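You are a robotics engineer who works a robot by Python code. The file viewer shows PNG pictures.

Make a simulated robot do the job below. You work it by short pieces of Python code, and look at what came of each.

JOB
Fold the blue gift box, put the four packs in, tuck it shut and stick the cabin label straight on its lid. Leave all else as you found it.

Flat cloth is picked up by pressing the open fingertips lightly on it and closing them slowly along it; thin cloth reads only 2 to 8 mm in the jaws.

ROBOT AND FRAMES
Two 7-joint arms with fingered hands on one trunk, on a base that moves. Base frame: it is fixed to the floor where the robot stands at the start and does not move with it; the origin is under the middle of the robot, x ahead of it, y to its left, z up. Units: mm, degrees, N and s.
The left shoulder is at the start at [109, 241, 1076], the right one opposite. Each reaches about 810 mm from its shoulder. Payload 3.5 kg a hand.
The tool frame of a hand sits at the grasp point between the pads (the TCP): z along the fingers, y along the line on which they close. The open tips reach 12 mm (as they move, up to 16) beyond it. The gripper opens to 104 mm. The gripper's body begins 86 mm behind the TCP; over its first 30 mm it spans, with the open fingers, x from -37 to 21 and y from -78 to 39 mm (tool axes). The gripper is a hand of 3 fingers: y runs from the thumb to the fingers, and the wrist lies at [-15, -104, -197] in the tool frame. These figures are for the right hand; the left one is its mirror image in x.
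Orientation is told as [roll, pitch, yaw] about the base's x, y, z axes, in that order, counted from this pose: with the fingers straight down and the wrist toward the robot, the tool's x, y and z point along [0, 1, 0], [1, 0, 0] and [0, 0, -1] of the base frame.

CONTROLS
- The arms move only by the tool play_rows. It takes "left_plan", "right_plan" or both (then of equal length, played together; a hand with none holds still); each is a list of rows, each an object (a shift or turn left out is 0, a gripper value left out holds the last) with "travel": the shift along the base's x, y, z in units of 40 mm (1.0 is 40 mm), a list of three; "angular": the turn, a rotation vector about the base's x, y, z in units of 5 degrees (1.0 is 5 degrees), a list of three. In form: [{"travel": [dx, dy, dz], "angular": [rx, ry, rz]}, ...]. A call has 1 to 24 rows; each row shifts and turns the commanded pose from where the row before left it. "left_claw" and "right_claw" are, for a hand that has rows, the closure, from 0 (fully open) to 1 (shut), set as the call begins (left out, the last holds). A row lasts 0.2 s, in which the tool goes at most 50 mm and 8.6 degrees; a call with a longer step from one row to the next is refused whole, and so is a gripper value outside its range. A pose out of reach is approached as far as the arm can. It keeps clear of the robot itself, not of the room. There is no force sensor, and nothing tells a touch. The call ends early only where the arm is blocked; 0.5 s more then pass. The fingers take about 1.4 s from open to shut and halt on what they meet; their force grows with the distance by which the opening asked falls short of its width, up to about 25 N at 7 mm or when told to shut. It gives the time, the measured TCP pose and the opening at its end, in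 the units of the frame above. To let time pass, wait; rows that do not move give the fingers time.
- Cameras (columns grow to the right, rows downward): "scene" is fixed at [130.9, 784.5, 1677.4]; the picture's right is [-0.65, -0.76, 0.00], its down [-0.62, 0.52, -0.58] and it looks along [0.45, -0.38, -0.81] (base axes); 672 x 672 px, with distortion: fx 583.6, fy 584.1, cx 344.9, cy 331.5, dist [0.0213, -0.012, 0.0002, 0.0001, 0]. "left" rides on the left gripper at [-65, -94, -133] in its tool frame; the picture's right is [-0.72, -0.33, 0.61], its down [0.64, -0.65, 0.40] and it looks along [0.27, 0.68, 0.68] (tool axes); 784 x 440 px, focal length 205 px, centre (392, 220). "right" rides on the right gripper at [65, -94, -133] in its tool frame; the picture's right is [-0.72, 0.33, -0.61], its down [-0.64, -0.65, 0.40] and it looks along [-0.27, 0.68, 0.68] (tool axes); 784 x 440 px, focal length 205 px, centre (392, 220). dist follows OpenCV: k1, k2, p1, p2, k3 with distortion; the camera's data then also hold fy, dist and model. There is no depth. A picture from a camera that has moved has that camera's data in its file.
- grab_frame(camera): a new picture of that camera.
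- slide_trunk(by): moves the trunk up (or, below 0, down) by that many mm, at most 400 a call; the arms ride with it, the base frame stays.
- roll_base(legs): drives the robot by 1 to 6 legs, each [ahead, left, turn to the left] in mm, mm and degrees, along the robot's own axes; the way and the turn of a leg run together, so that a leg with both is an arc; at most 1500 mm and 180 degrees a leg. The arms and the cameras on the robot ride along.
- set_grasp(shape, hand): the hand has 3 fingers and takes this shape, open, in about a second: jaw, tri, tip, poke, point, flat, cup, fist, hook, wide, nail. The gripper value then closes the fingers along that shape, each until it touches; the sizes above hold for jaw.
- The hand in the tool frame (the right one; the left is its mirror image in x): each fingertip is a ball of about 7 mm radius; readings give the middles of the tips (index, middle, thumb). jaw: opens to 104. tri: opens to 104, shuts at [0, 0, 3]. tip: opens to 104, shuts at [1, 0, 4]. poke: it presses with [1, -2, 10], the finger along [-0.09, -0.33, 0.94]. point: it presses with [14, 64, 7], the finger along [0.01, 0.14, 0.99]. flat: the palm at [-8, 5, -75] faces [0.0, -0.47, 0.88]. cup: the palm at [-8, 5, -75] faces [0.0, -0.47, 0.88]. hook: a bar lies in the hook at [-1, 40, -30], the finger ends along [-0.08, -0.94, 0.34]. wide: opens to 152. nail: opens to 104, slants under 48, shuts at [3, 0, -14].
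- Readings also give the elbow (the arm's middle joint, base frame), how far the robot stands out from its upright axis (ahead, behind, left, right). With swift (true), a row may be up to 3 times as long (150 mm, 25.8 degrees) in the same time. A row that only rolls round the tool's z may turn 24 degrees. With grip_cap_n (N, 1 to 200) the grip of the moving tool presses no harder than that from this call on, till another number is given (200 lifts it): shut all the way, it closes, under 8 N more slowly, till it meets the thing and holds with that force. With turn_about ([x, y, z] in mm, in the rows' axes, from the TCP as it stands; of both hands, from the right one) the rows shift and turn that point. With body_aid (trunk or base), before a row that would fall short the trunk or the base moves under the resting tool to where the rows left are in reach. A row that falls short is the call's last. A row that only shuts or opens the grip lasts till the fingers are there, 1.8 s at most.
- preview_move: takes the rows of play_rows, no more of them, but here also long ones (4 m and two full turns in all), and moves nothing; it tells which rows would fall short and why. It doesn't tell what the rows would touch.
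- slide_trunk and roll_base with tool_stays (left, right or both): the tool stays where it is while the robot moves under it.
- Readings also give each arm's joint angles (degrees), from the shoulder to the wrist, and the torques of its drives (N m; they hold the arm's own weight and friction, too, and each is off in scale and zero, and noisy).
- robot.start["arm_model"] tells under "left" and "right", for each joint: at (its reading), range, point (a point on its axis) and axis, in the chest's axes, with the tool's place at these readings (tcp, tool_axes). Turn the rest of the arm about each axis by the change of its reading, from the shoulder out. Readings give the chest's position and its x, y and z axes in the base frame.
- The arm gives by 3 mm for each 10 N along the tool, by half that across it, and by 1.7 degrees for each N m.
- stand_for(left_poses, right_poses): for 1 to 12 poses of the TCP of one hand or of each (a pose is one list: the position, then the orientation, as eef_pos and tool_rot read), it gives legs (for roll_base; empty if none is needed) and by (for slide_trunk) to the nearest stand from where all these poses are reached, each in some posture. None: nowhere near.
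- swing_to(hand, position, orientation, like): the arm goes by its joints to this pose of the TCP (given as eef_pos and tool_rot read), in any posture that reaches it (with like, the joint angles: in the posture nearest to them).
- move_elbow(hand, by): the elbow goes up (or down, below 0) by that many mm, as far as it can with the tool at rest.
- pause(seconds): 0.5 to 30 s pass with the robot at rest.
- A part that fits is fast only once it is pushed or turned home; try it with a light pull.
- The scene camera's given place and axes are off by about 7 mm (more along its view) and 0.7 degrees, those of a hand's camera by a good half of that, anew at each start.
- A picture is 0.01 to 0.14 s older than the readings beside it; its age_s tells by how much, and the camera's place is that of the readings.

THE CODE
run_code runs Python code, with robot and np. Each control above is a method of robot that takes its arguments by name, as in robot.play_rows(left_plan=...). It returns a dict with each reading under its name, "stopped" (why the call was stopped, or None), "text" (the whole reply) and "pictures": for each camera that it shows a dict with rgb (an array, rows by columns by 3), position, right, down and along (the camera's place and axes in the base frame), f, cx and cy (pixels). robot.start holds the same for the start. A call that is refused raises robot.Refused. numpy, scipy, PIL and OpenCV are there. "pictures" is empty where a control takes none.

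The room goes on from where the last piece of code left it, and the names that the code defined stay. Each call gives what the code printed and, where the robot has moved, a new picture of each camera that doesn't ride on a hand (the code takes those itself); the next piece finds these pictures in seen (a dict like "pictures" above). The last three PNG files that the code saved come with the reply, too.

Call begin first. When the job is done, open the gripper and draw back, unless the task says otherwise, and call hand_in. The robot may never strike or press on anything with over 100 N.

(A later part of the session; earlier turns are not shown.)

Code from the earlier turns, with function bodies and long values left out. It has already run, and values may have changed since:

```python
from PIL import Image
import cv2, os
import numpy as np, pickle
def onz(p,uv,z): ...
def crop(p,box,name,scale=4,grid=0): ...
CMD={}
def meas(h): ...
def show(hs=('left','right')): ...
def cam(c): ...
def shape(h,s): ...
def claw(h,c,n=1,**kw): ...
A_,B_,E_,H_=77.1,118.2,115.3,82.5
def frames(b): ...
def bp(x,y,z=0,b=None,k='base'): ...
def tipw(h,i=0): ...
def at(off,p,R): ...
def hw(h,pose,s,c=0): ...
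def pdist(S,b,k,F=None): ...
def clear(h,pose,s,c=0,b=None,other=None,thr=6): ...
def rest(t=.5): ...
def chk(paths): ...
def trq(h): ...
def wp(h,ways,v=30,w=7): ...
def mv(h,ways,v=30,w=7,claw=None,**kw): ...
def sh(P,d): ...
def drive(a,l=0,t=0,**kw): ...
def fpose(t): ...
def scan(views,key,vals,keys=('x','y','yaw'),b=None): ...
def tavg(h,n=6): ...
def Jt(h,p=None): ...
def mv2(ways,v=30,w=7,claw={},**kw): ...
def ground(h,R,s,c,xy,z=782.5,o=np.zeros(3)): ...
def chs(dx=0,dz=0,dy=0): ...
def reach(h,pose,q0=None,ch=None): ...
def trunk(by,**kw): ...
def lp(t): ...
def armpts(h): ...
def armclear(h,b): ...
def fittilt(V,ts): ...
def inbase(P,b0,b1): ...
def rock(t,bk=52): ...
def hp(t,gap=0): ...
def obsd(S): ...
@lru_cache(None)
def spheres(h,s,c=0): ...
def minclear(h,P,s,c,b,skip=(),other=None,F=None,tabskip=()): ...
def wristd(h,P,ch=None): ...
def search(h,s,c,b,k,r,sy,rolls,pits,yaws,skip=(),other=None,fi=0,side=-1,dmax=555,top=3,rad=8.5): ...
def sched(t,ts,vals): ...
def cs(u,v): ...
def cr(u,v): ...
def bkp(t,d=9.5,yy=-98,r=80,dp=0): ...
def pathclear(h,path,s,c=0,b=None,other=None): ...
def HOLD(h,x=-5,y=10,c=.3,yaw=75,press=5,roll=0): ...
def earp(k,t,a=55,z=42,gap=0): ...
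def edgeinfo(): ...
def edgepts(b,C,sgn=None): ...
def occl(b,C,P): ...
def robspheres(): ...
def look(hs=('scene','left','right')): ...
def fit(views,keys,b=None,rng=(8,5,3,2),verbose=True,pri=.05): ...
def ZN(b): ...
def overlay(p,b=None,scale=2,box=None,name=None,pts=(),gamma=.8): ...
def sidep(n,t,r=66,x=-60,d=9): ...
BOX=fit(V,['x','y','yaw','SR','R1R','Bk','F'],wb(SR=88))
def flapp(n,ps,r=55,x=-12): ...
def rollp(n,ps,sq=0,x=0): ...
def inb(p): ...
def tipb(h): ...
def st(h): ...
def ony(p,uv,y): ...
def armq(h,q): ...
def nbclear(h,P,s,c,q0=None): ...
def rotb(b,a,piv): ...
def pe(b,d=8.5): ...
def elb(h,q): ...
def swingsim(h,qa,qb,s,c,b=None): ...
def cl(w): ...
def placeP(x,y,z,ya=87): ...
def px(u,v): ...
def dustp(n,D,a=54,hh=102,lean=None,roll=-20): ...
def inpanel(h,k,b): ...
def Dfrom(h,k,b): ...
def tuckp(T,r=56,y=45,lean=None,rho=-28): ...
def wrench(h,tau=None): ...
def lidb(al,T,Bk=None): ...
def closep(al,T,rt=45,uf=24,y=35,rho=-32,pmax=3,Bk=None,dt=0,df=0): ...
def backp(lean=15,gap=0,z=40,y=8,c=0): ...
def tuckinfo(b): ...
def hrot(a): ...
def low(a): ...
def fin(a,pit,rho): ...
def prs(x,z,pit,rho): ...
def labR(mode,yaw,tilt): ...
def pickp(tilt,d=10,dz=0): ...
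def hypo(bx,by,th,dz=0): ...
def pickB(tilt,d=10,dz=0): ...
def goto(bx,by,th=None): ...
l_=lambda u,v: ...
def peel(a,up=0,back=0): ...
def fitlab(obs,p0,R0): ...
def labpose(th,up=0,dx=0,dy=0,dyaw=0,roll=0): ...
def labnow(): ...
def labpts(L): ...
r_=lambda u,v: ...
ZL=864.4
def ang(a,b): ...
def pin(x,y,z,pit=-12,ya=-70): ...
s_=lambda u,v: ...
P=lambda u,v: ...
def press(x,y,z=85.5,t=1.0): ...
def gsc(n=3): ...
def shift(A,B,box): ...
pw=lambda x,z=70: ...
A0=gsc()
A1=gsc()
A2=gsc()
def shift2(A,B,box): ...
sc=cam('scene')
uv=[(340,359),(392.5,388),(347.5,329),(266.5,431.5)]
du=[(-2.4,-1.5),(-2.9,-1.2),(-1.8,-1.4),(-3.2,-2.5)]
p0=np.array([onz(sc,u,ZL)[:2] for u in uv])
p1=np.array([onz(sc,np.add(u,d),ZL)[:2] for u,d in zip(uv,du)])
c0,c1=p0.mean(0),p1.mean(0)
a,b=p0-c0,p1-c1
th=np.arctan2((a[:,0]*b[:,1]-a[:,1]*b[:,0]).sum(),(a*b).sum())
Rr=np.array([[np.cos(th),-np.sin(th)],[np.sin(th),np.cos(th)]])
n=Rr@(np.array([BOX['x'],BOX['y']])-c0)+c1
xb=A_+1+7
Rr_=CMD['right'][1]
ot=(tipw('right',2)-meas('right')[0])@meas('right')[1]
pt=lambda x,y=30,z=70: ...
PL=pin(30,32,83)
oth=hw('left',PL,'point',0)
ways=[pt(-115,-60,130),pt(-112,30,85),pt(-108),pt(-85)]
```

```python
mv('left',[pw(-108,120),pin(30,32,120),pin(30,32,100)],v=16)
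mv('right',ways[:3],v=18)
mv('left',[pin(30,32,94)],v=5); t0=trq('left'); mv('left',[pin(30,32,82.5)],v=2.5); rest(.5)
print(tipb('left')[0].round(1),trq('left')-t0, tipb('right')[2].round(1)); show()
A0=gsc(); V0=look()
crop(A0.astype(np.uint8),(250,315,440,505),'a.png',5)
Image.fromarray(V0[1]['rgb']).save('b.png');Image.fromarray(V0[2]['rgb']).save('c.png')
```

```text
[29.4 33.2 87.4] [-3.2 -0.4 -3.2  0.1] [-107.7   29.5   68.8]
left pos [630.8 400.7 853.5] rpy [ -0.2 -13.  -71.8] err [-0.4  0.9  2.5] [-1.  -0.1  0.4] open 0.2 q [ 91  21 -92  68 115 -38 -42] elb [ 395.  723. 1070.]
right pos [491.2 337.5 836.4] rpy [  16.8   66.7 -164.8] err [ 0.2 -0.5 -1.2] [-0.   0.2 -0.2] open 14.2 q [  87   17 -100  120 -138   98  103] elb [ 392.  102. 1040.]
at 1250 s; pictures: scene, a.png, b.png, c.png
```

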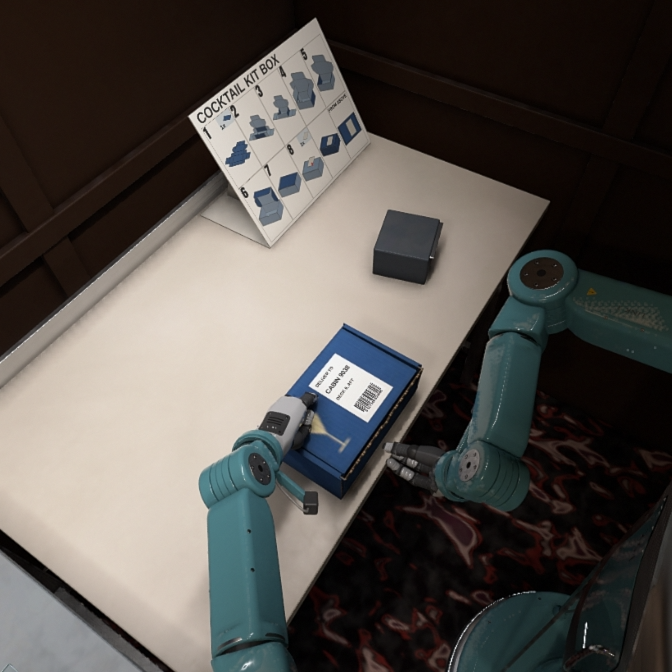

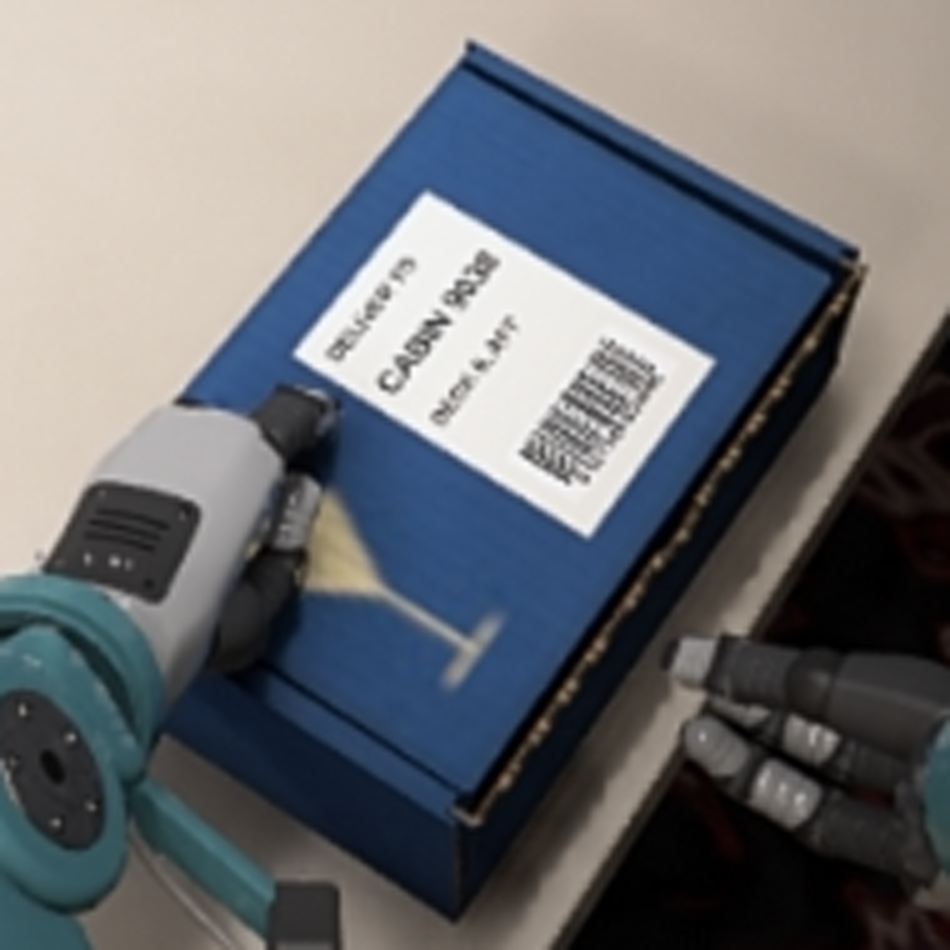

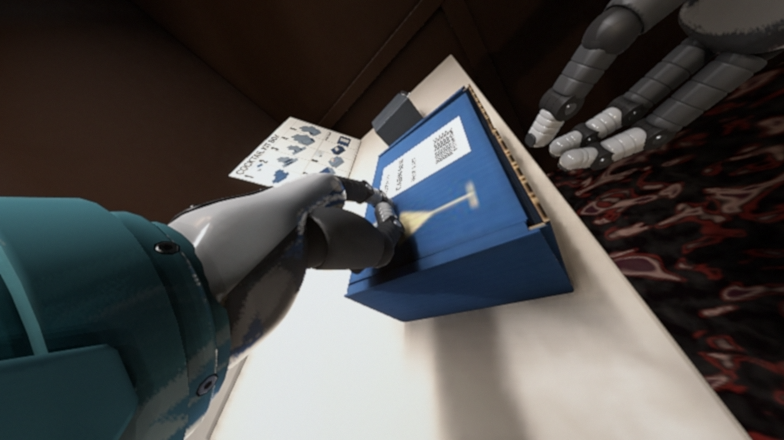

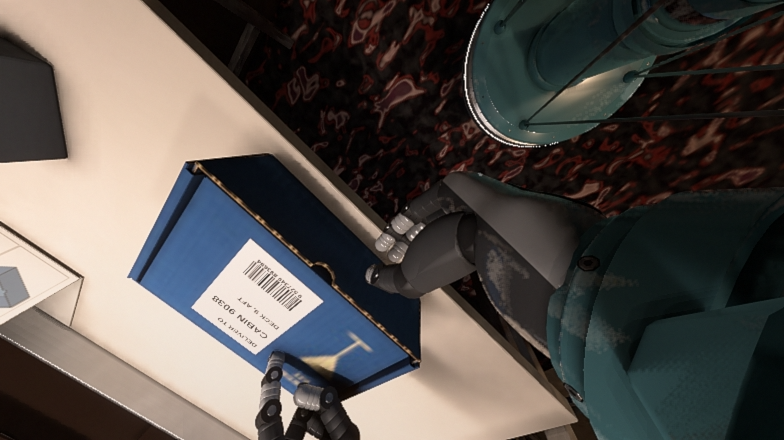

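```python
def rep(B): print('label far corner',shift2(A0,B,(326,346,350,368)),'label near',shift2(A0,B,(382,379,397,395)),'box corner',shift2(A0,B,(333,317,358,339)))
mv('right',[pt(-96)],v=4); tr0=trq('right'); mv('right',[pt(-85)],v=1.5); rest(.8)
print(tipb('left')[0].round(1), tipb('right')[2].round(1),trq('right')-tr0)
A1=gsc(); V=look(); rep(A1)
crop(np.hstack([A[455:505,325:375] for A in (A0,A1)]).astype(np.uint8),(0,0,100,50),'a.png',10)
crop(np.hstack([v[1]['rgb'][70:310,420:620] for v in (V0,V)]),(0,0,400,240),'b.png',4)
```

```text
[30.8 32.1 89. ] [-88.7  30.7  68.6] [ 1.1  1.   0.7 -1.4]
label far corner (array([-0.7, -0.5]), 0.996) label near (array([-0.8, -0.4]), 0.997) box corner (array([-0.6, -0.4]), 0.997)
at 1254 s; pictures: scene, a.png, b.png
```

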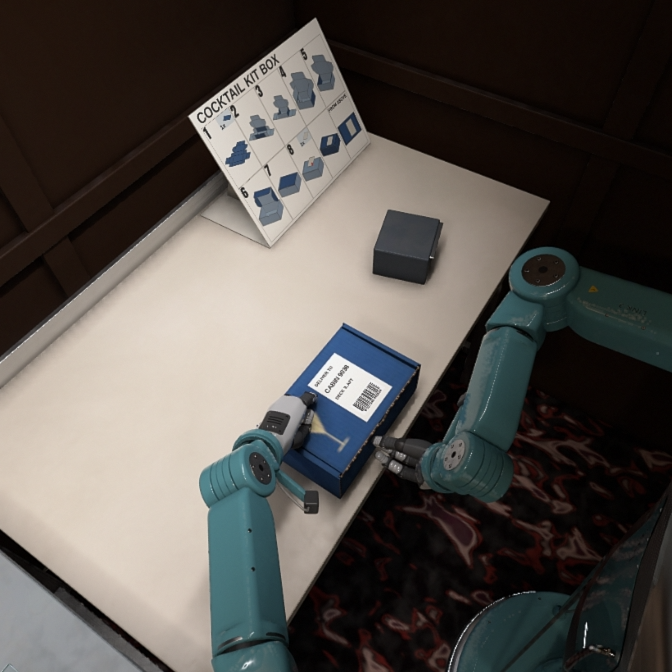

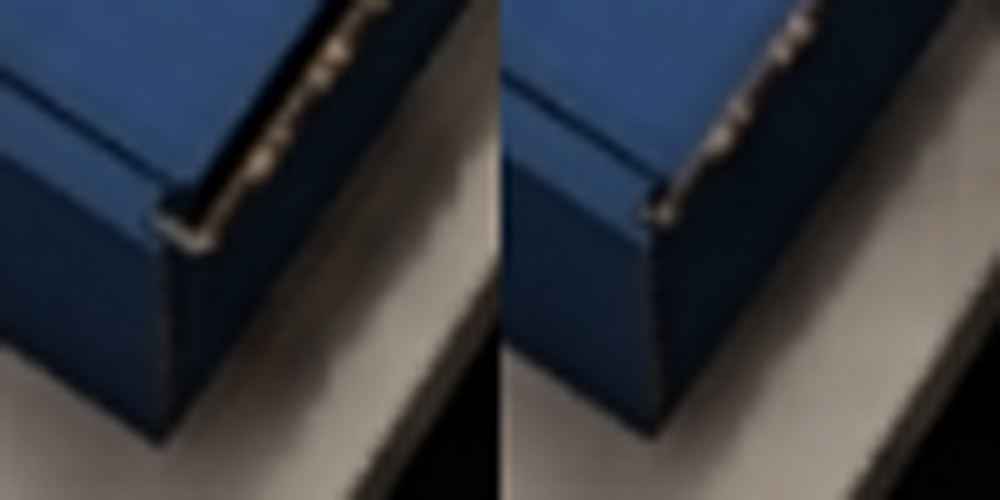

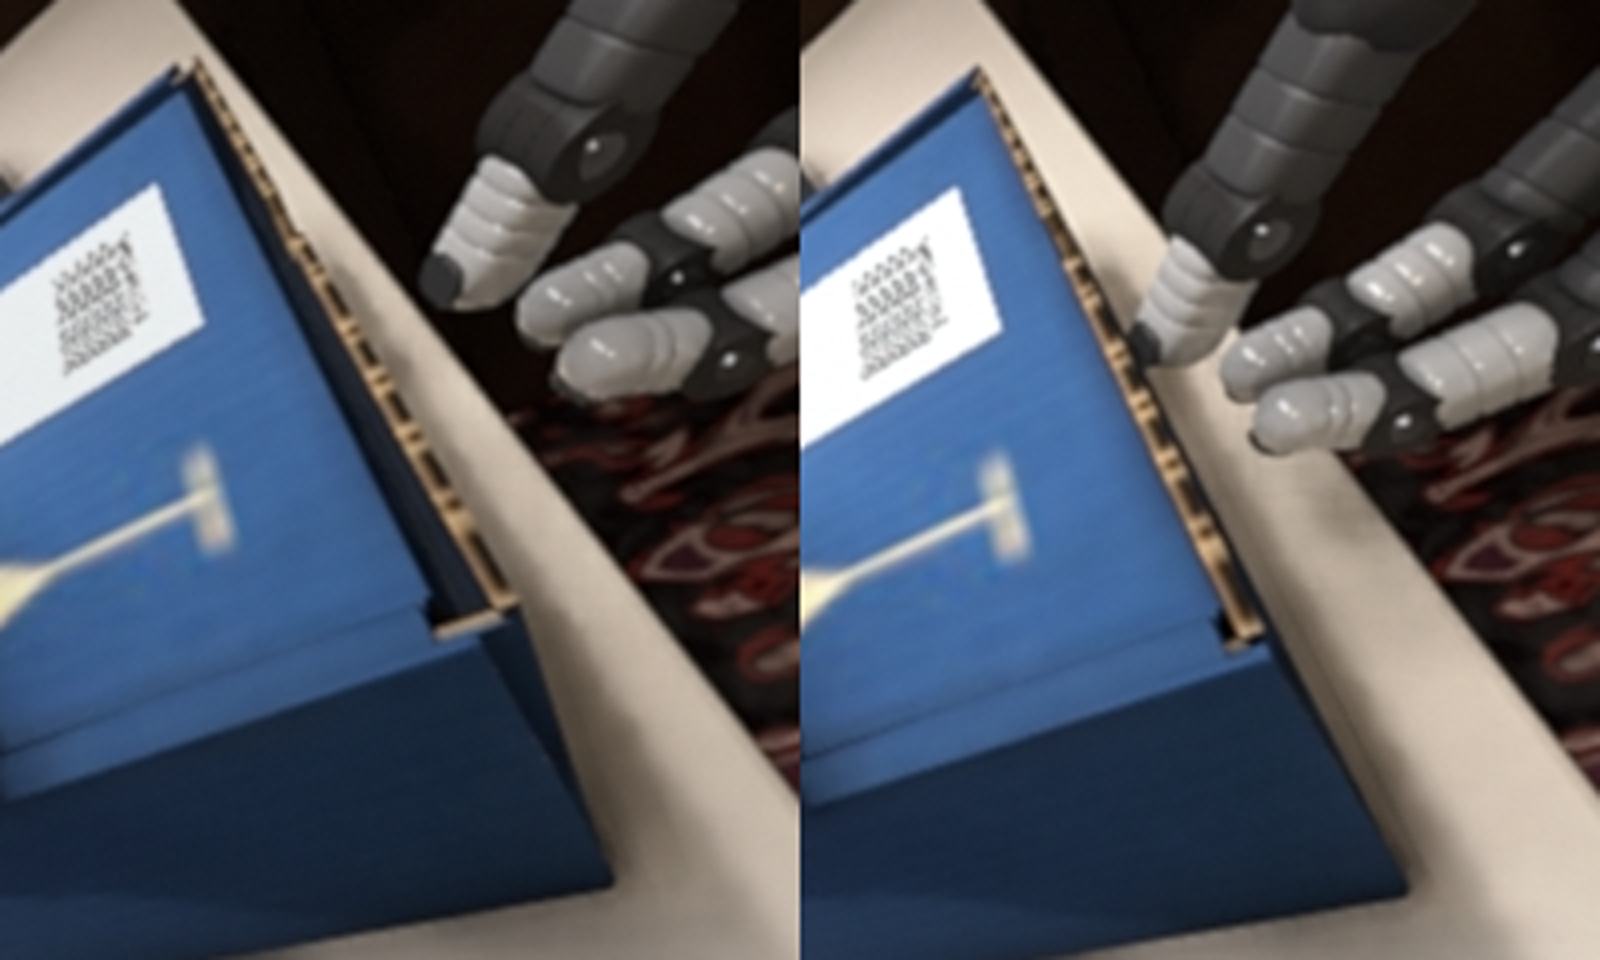

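```python
rest(1.5)
mv('right',[pt(-96)],v=1.5); mv('right',[pt(-110)],v=5); rest(1)
A2=gsc(); V2=look(); rep(A2)
mv('left',[pin(30,32,94)],v=2); mv('left',[pin(30,32,112)],v=6); rest(3)
A3=gsc(); V3=look(); rep(A3)
crop(np.hstack([A[455:505,325:375] for A in (A1,A2,A3)]).astype(np.uint8),(0,0,150,50),'a.png',10)
crop(np.hstack([v[1]['rgb'][70:330,420:620] for v in (V2,V3)]),(0,0,400,260),'b.png',4)
crop(V3[2],(100,120,460,440),'c.png',3)
```

```text
label far corner (array([-0.8, -0.6]), 0.997) label near (array([-1.1, -0.4]), 0.998) box corner (array([-0.7, -0.4]), 0.997)
label far corner (array([-0.8, -0.5]), 0.997) label near (array([-1. , -0.4]), 0.998) box corner (array([-0.7, -0.4]), 0.997)
at 1266 s; pictures: scene, a.png, b.png, c.png
```

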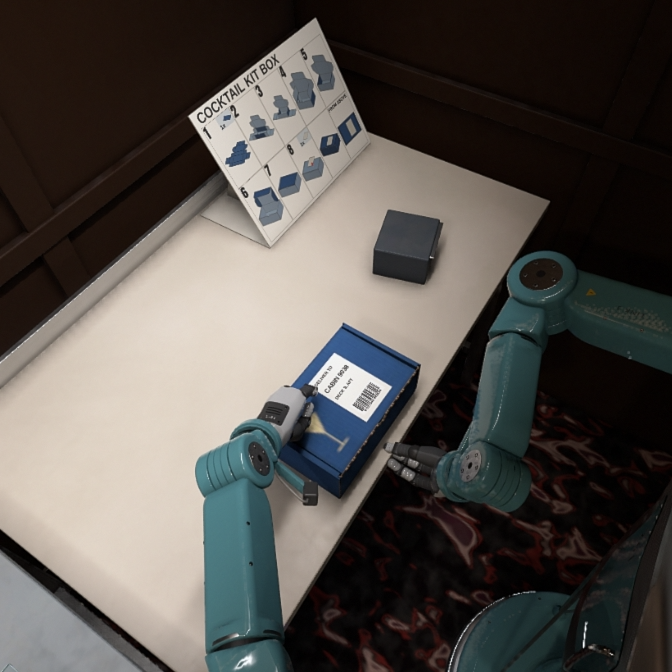

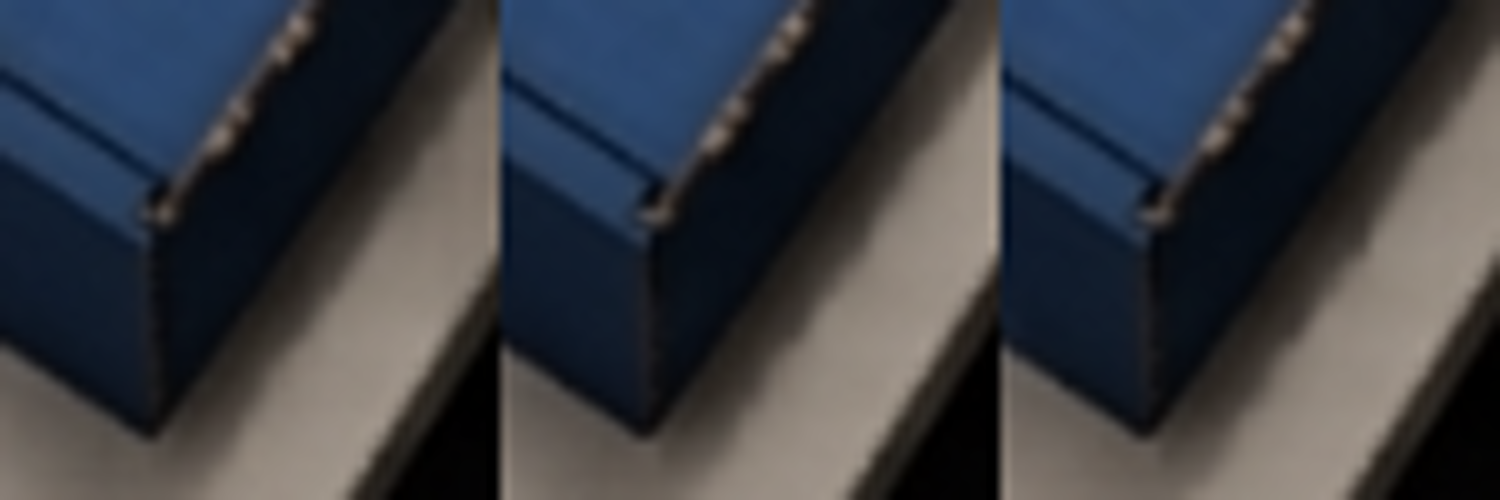

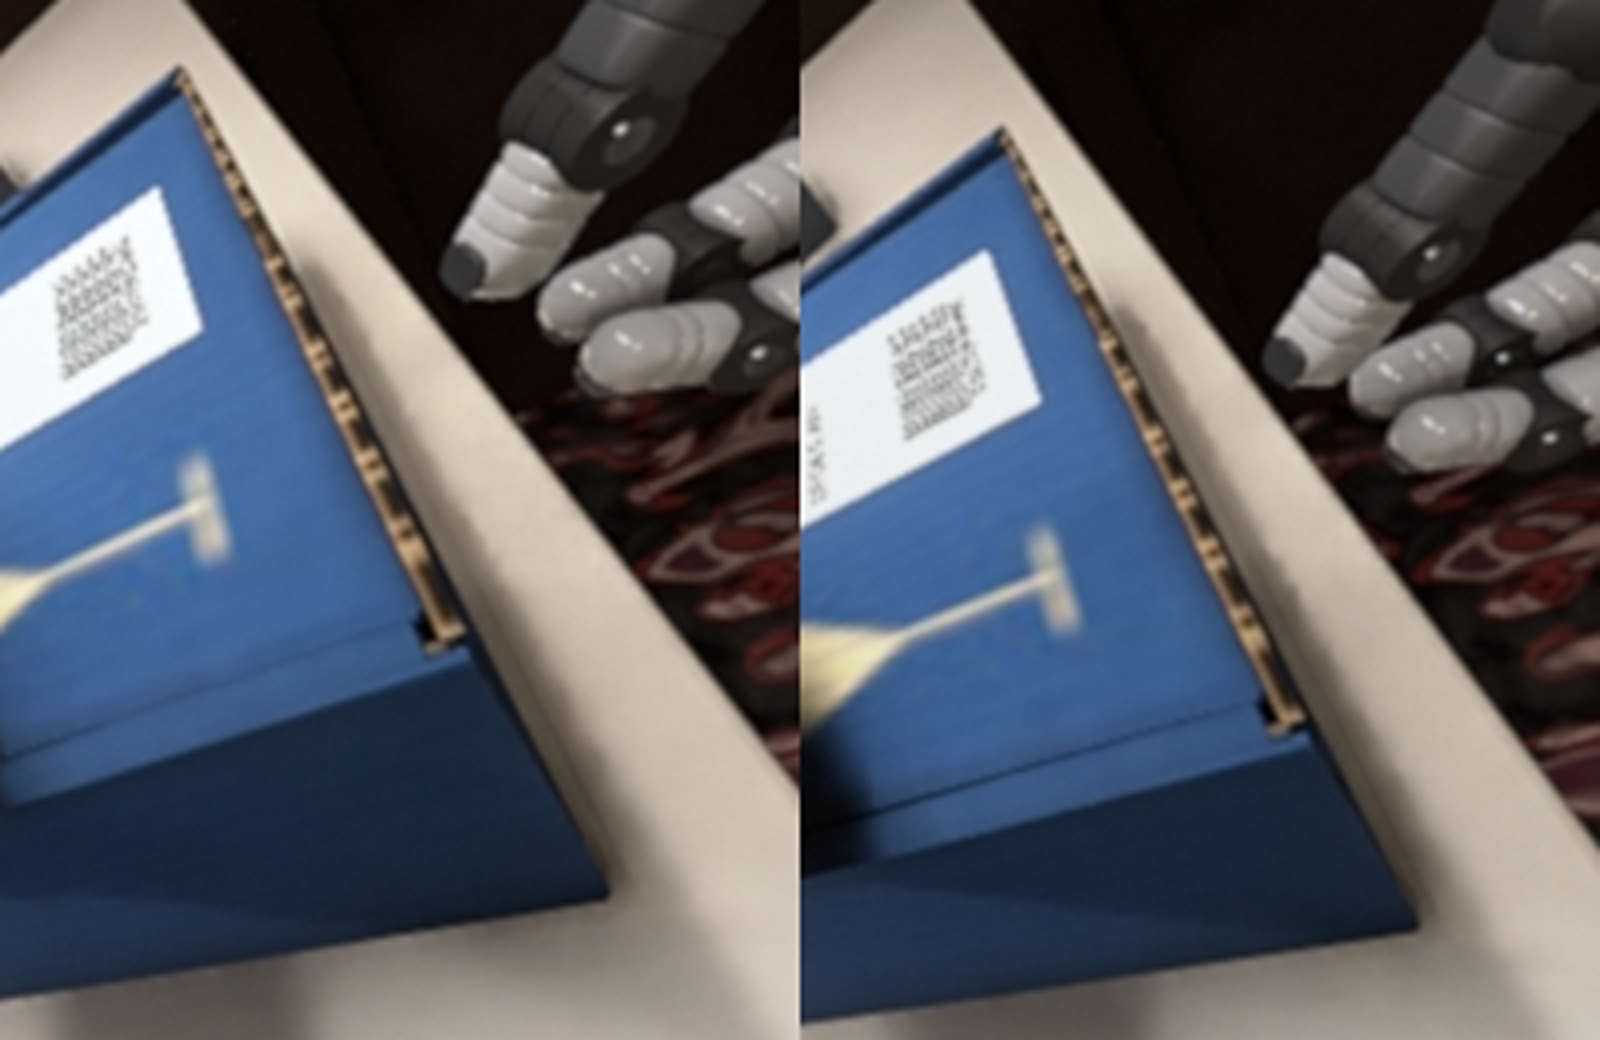

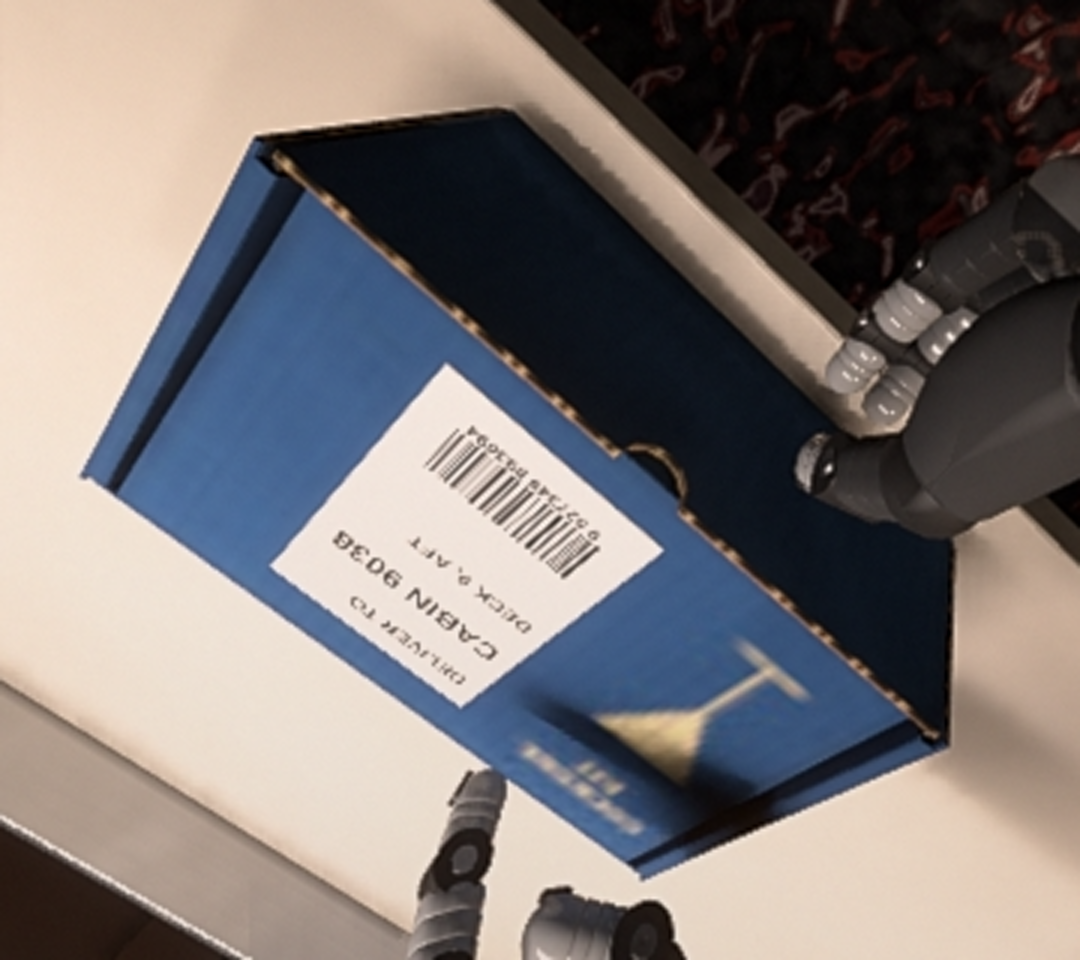

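```python
mv('right',[pt(-115,20,90),pt(-118,-70,140),pt(-110,-190,205)],v=18)
mv('left',[pin(25,40,160),pin(-10,150,215)],v=18)
claw('right',0); shape('left','jaw')
try: claw('left',0)
except Exception as e: print(e)
rest(2); A4=gsc(); rest(20); A5=gsc(); rep(A4); rep(A5); show()
print('front wall corner',shift2(A4,A5,(330,468,352,490)),shift2(A4,A5,(410,358,428,378)))
V=look()
crop(A5.astype(np.uint8),(250,315,440,505),'a.png',5)
Image.fromarray(V[1]['rgb']).save('b.png')
Image.fromarray(np.hstack([robot.start['pictures']['scene']['rgb'],V[0]['rgb']])).save('c.png')
```

```text
right hand would fall short: row 13, 15 (row 13: joint 4 at its end (1 is at the shoulder); short by 9.0 mm and 0.0 degrees; the last pose is in reach with the trunk moved by 50.0 mm; with body_aid the robot looks for a place from which the rows are in reach)
right fingertips at the last pose, as now bent (base frame): [[423.0, 251.0, 957.0], [418.0, 267.0, 955.0], [430.0, 262.0, 985.0]]
Traceback (most recent call last):
  File "code199", line 2, in <module>
    mv('right',[pt(-115,20,90),pt(-118,-70,140),pt(-110,-190,205)],v=18)
    ~~^^^^^^^^^^^^^^^^^^^^^^^^^^^^^^^^^^^^^^^^^^^^^^^^^^^^^^^^^^^^^^^^^^
  File "code35", line 10, in mv
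    def mv(h,ways,v=30,w=7,claw=None,**kw): return run({h:wp(h,ways,v,w)},{h:claw},**kw)
                                                   ~~~^^^^^^^^^^^^^^^^^^^^^^^^^^^^^^^^^^
  File "code35", line 8, in run
    if t!='ok': print(t); raise Halt('preview')
                          ^^^^^^^^^^^^^^^^^^^^^
Halt: preview
at 1266 s; pictures: scene
```

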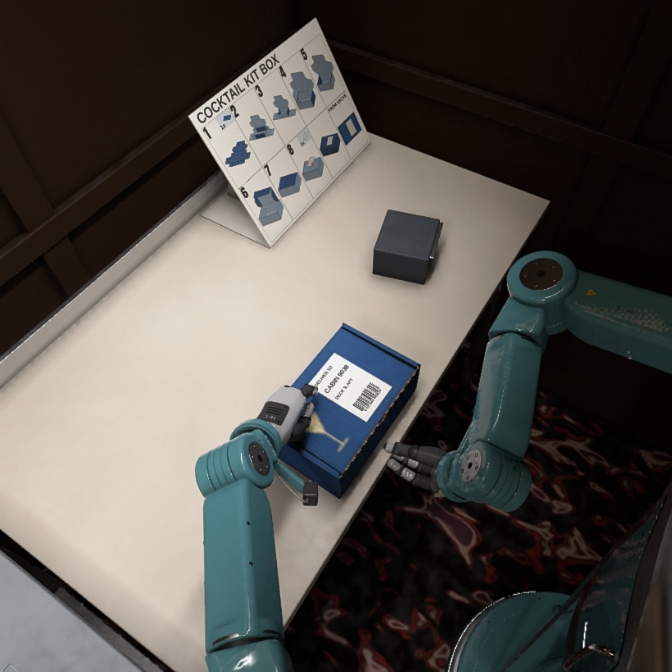

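```python
mv('right',[pt(-115,20,90),pt(-115,-70,135),pt(-100,-230,170)],v=18)
mv('left',[pin(25,40,160),pin(-10,150,215)],v=18)
claw('right',0); shape('left','jaw')
try: claw('left',0)
except Exception as e: print(e)
rest(2); A4=gsc(); rest(20); A5=gsc(); rep(A4); rep(A5); show()
print('front wall corner',shift2(A4,A5,(330,468,352,490)),shift2(A4,A5,(410,358,428,378)))
V=look()
crop(A5.astype(np.uint8),(250,315,440,505),'a.png',5)
Image.fromarray(V[1]['rgb']).save('b.png')
Image.fromarray(np.hstack([robot.start['pictures']['scene']['rgb'],V[0]['rgb']])).save('c.png')
```

```text
label far corner (array([-0.8, -0.5]), 0.997) label near (array([-1. , -0.4]), 0.998) box corner (array([-0.7, -0.5]), 0.997)
label far corner (array([-0.8, -0.6]), 0.997) label near (array([-1. , -0.4]), 0.998) box corner (array([-0.7, -0.4]), 0.997)
left pos [595.5 518.7 982.2] rpy [  0.  -12.  -71.9] err [-0.3 -0.6 -1.3] [ 0.  -0.   0.4] open 99.0 q [103  44 -87  87 118 -52 -37] elb [ 343.  830. 1135.]
right pos [489.7  77.3 936.6] rpy [  16.8   66.7 -164.9] err [ 0.9 -0.5 -1. ] [-0.   0.2 -0.3] open 97.5 q [ 101   77  -94  142 -125   80   67] elb [ 205. -127. 1124.]
front wall corner (array([-0., -0.]), 1.0) (array([ 0., -0.]), 1.0)
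at 1299 s; pictures: scene, a.png, b.png, c.png
```

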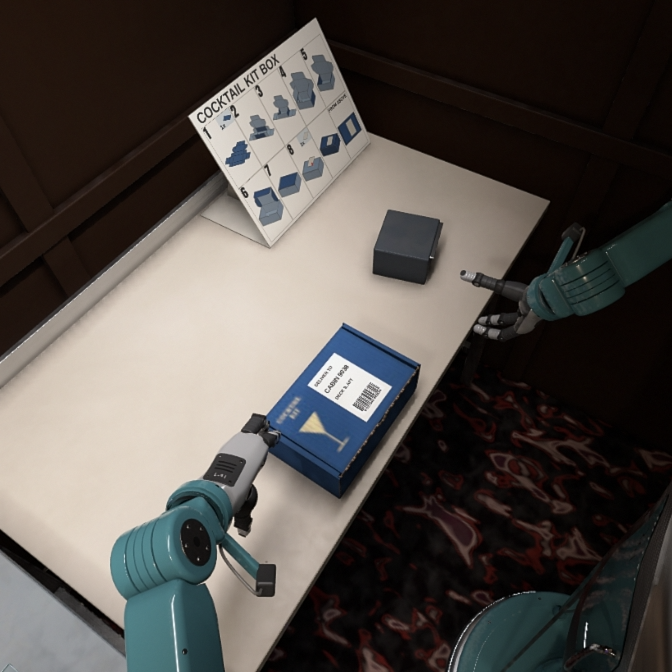

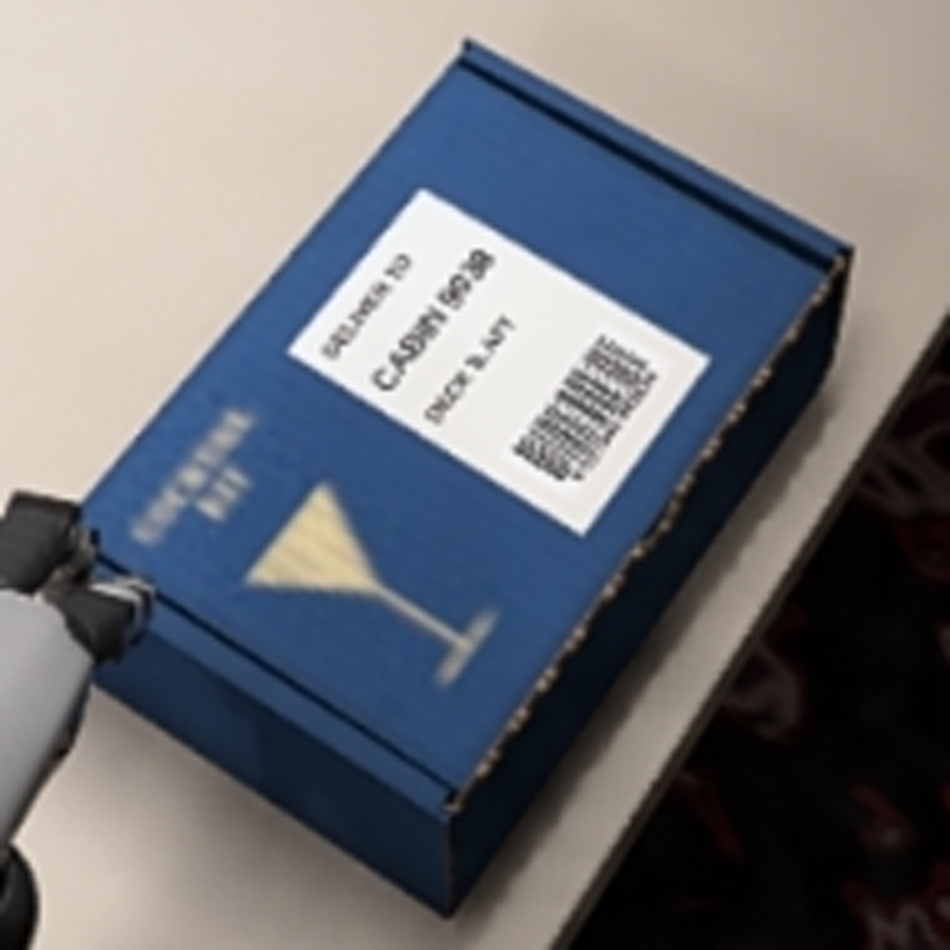

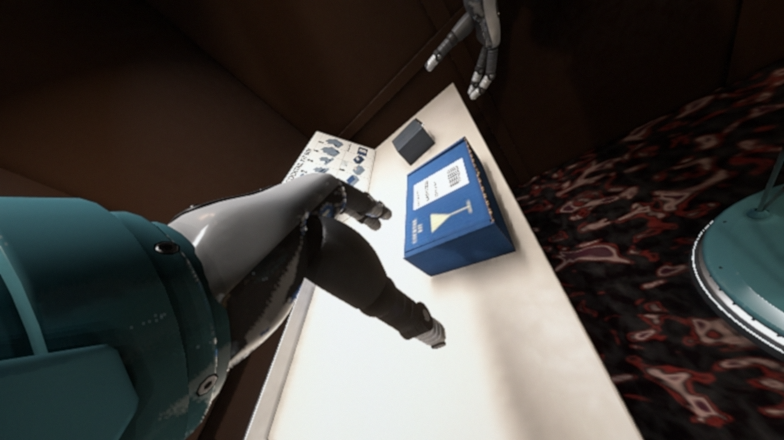

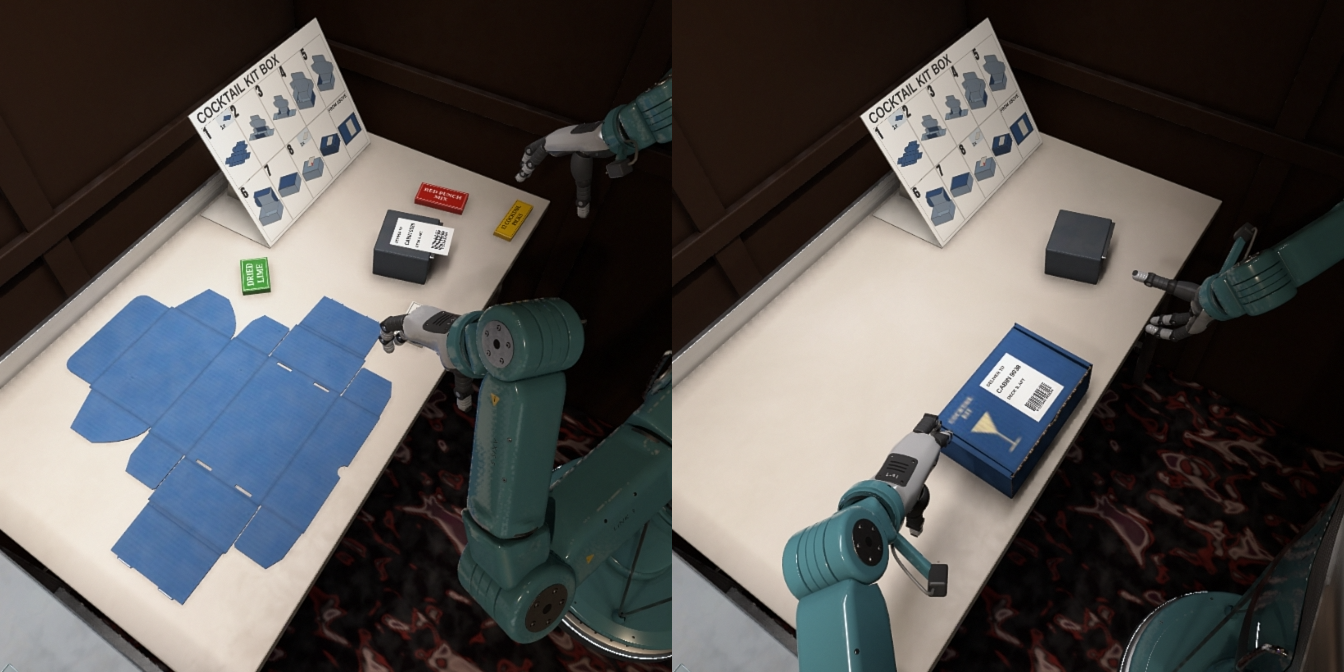

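Request:
hand_in()

```text
Handed in.
```

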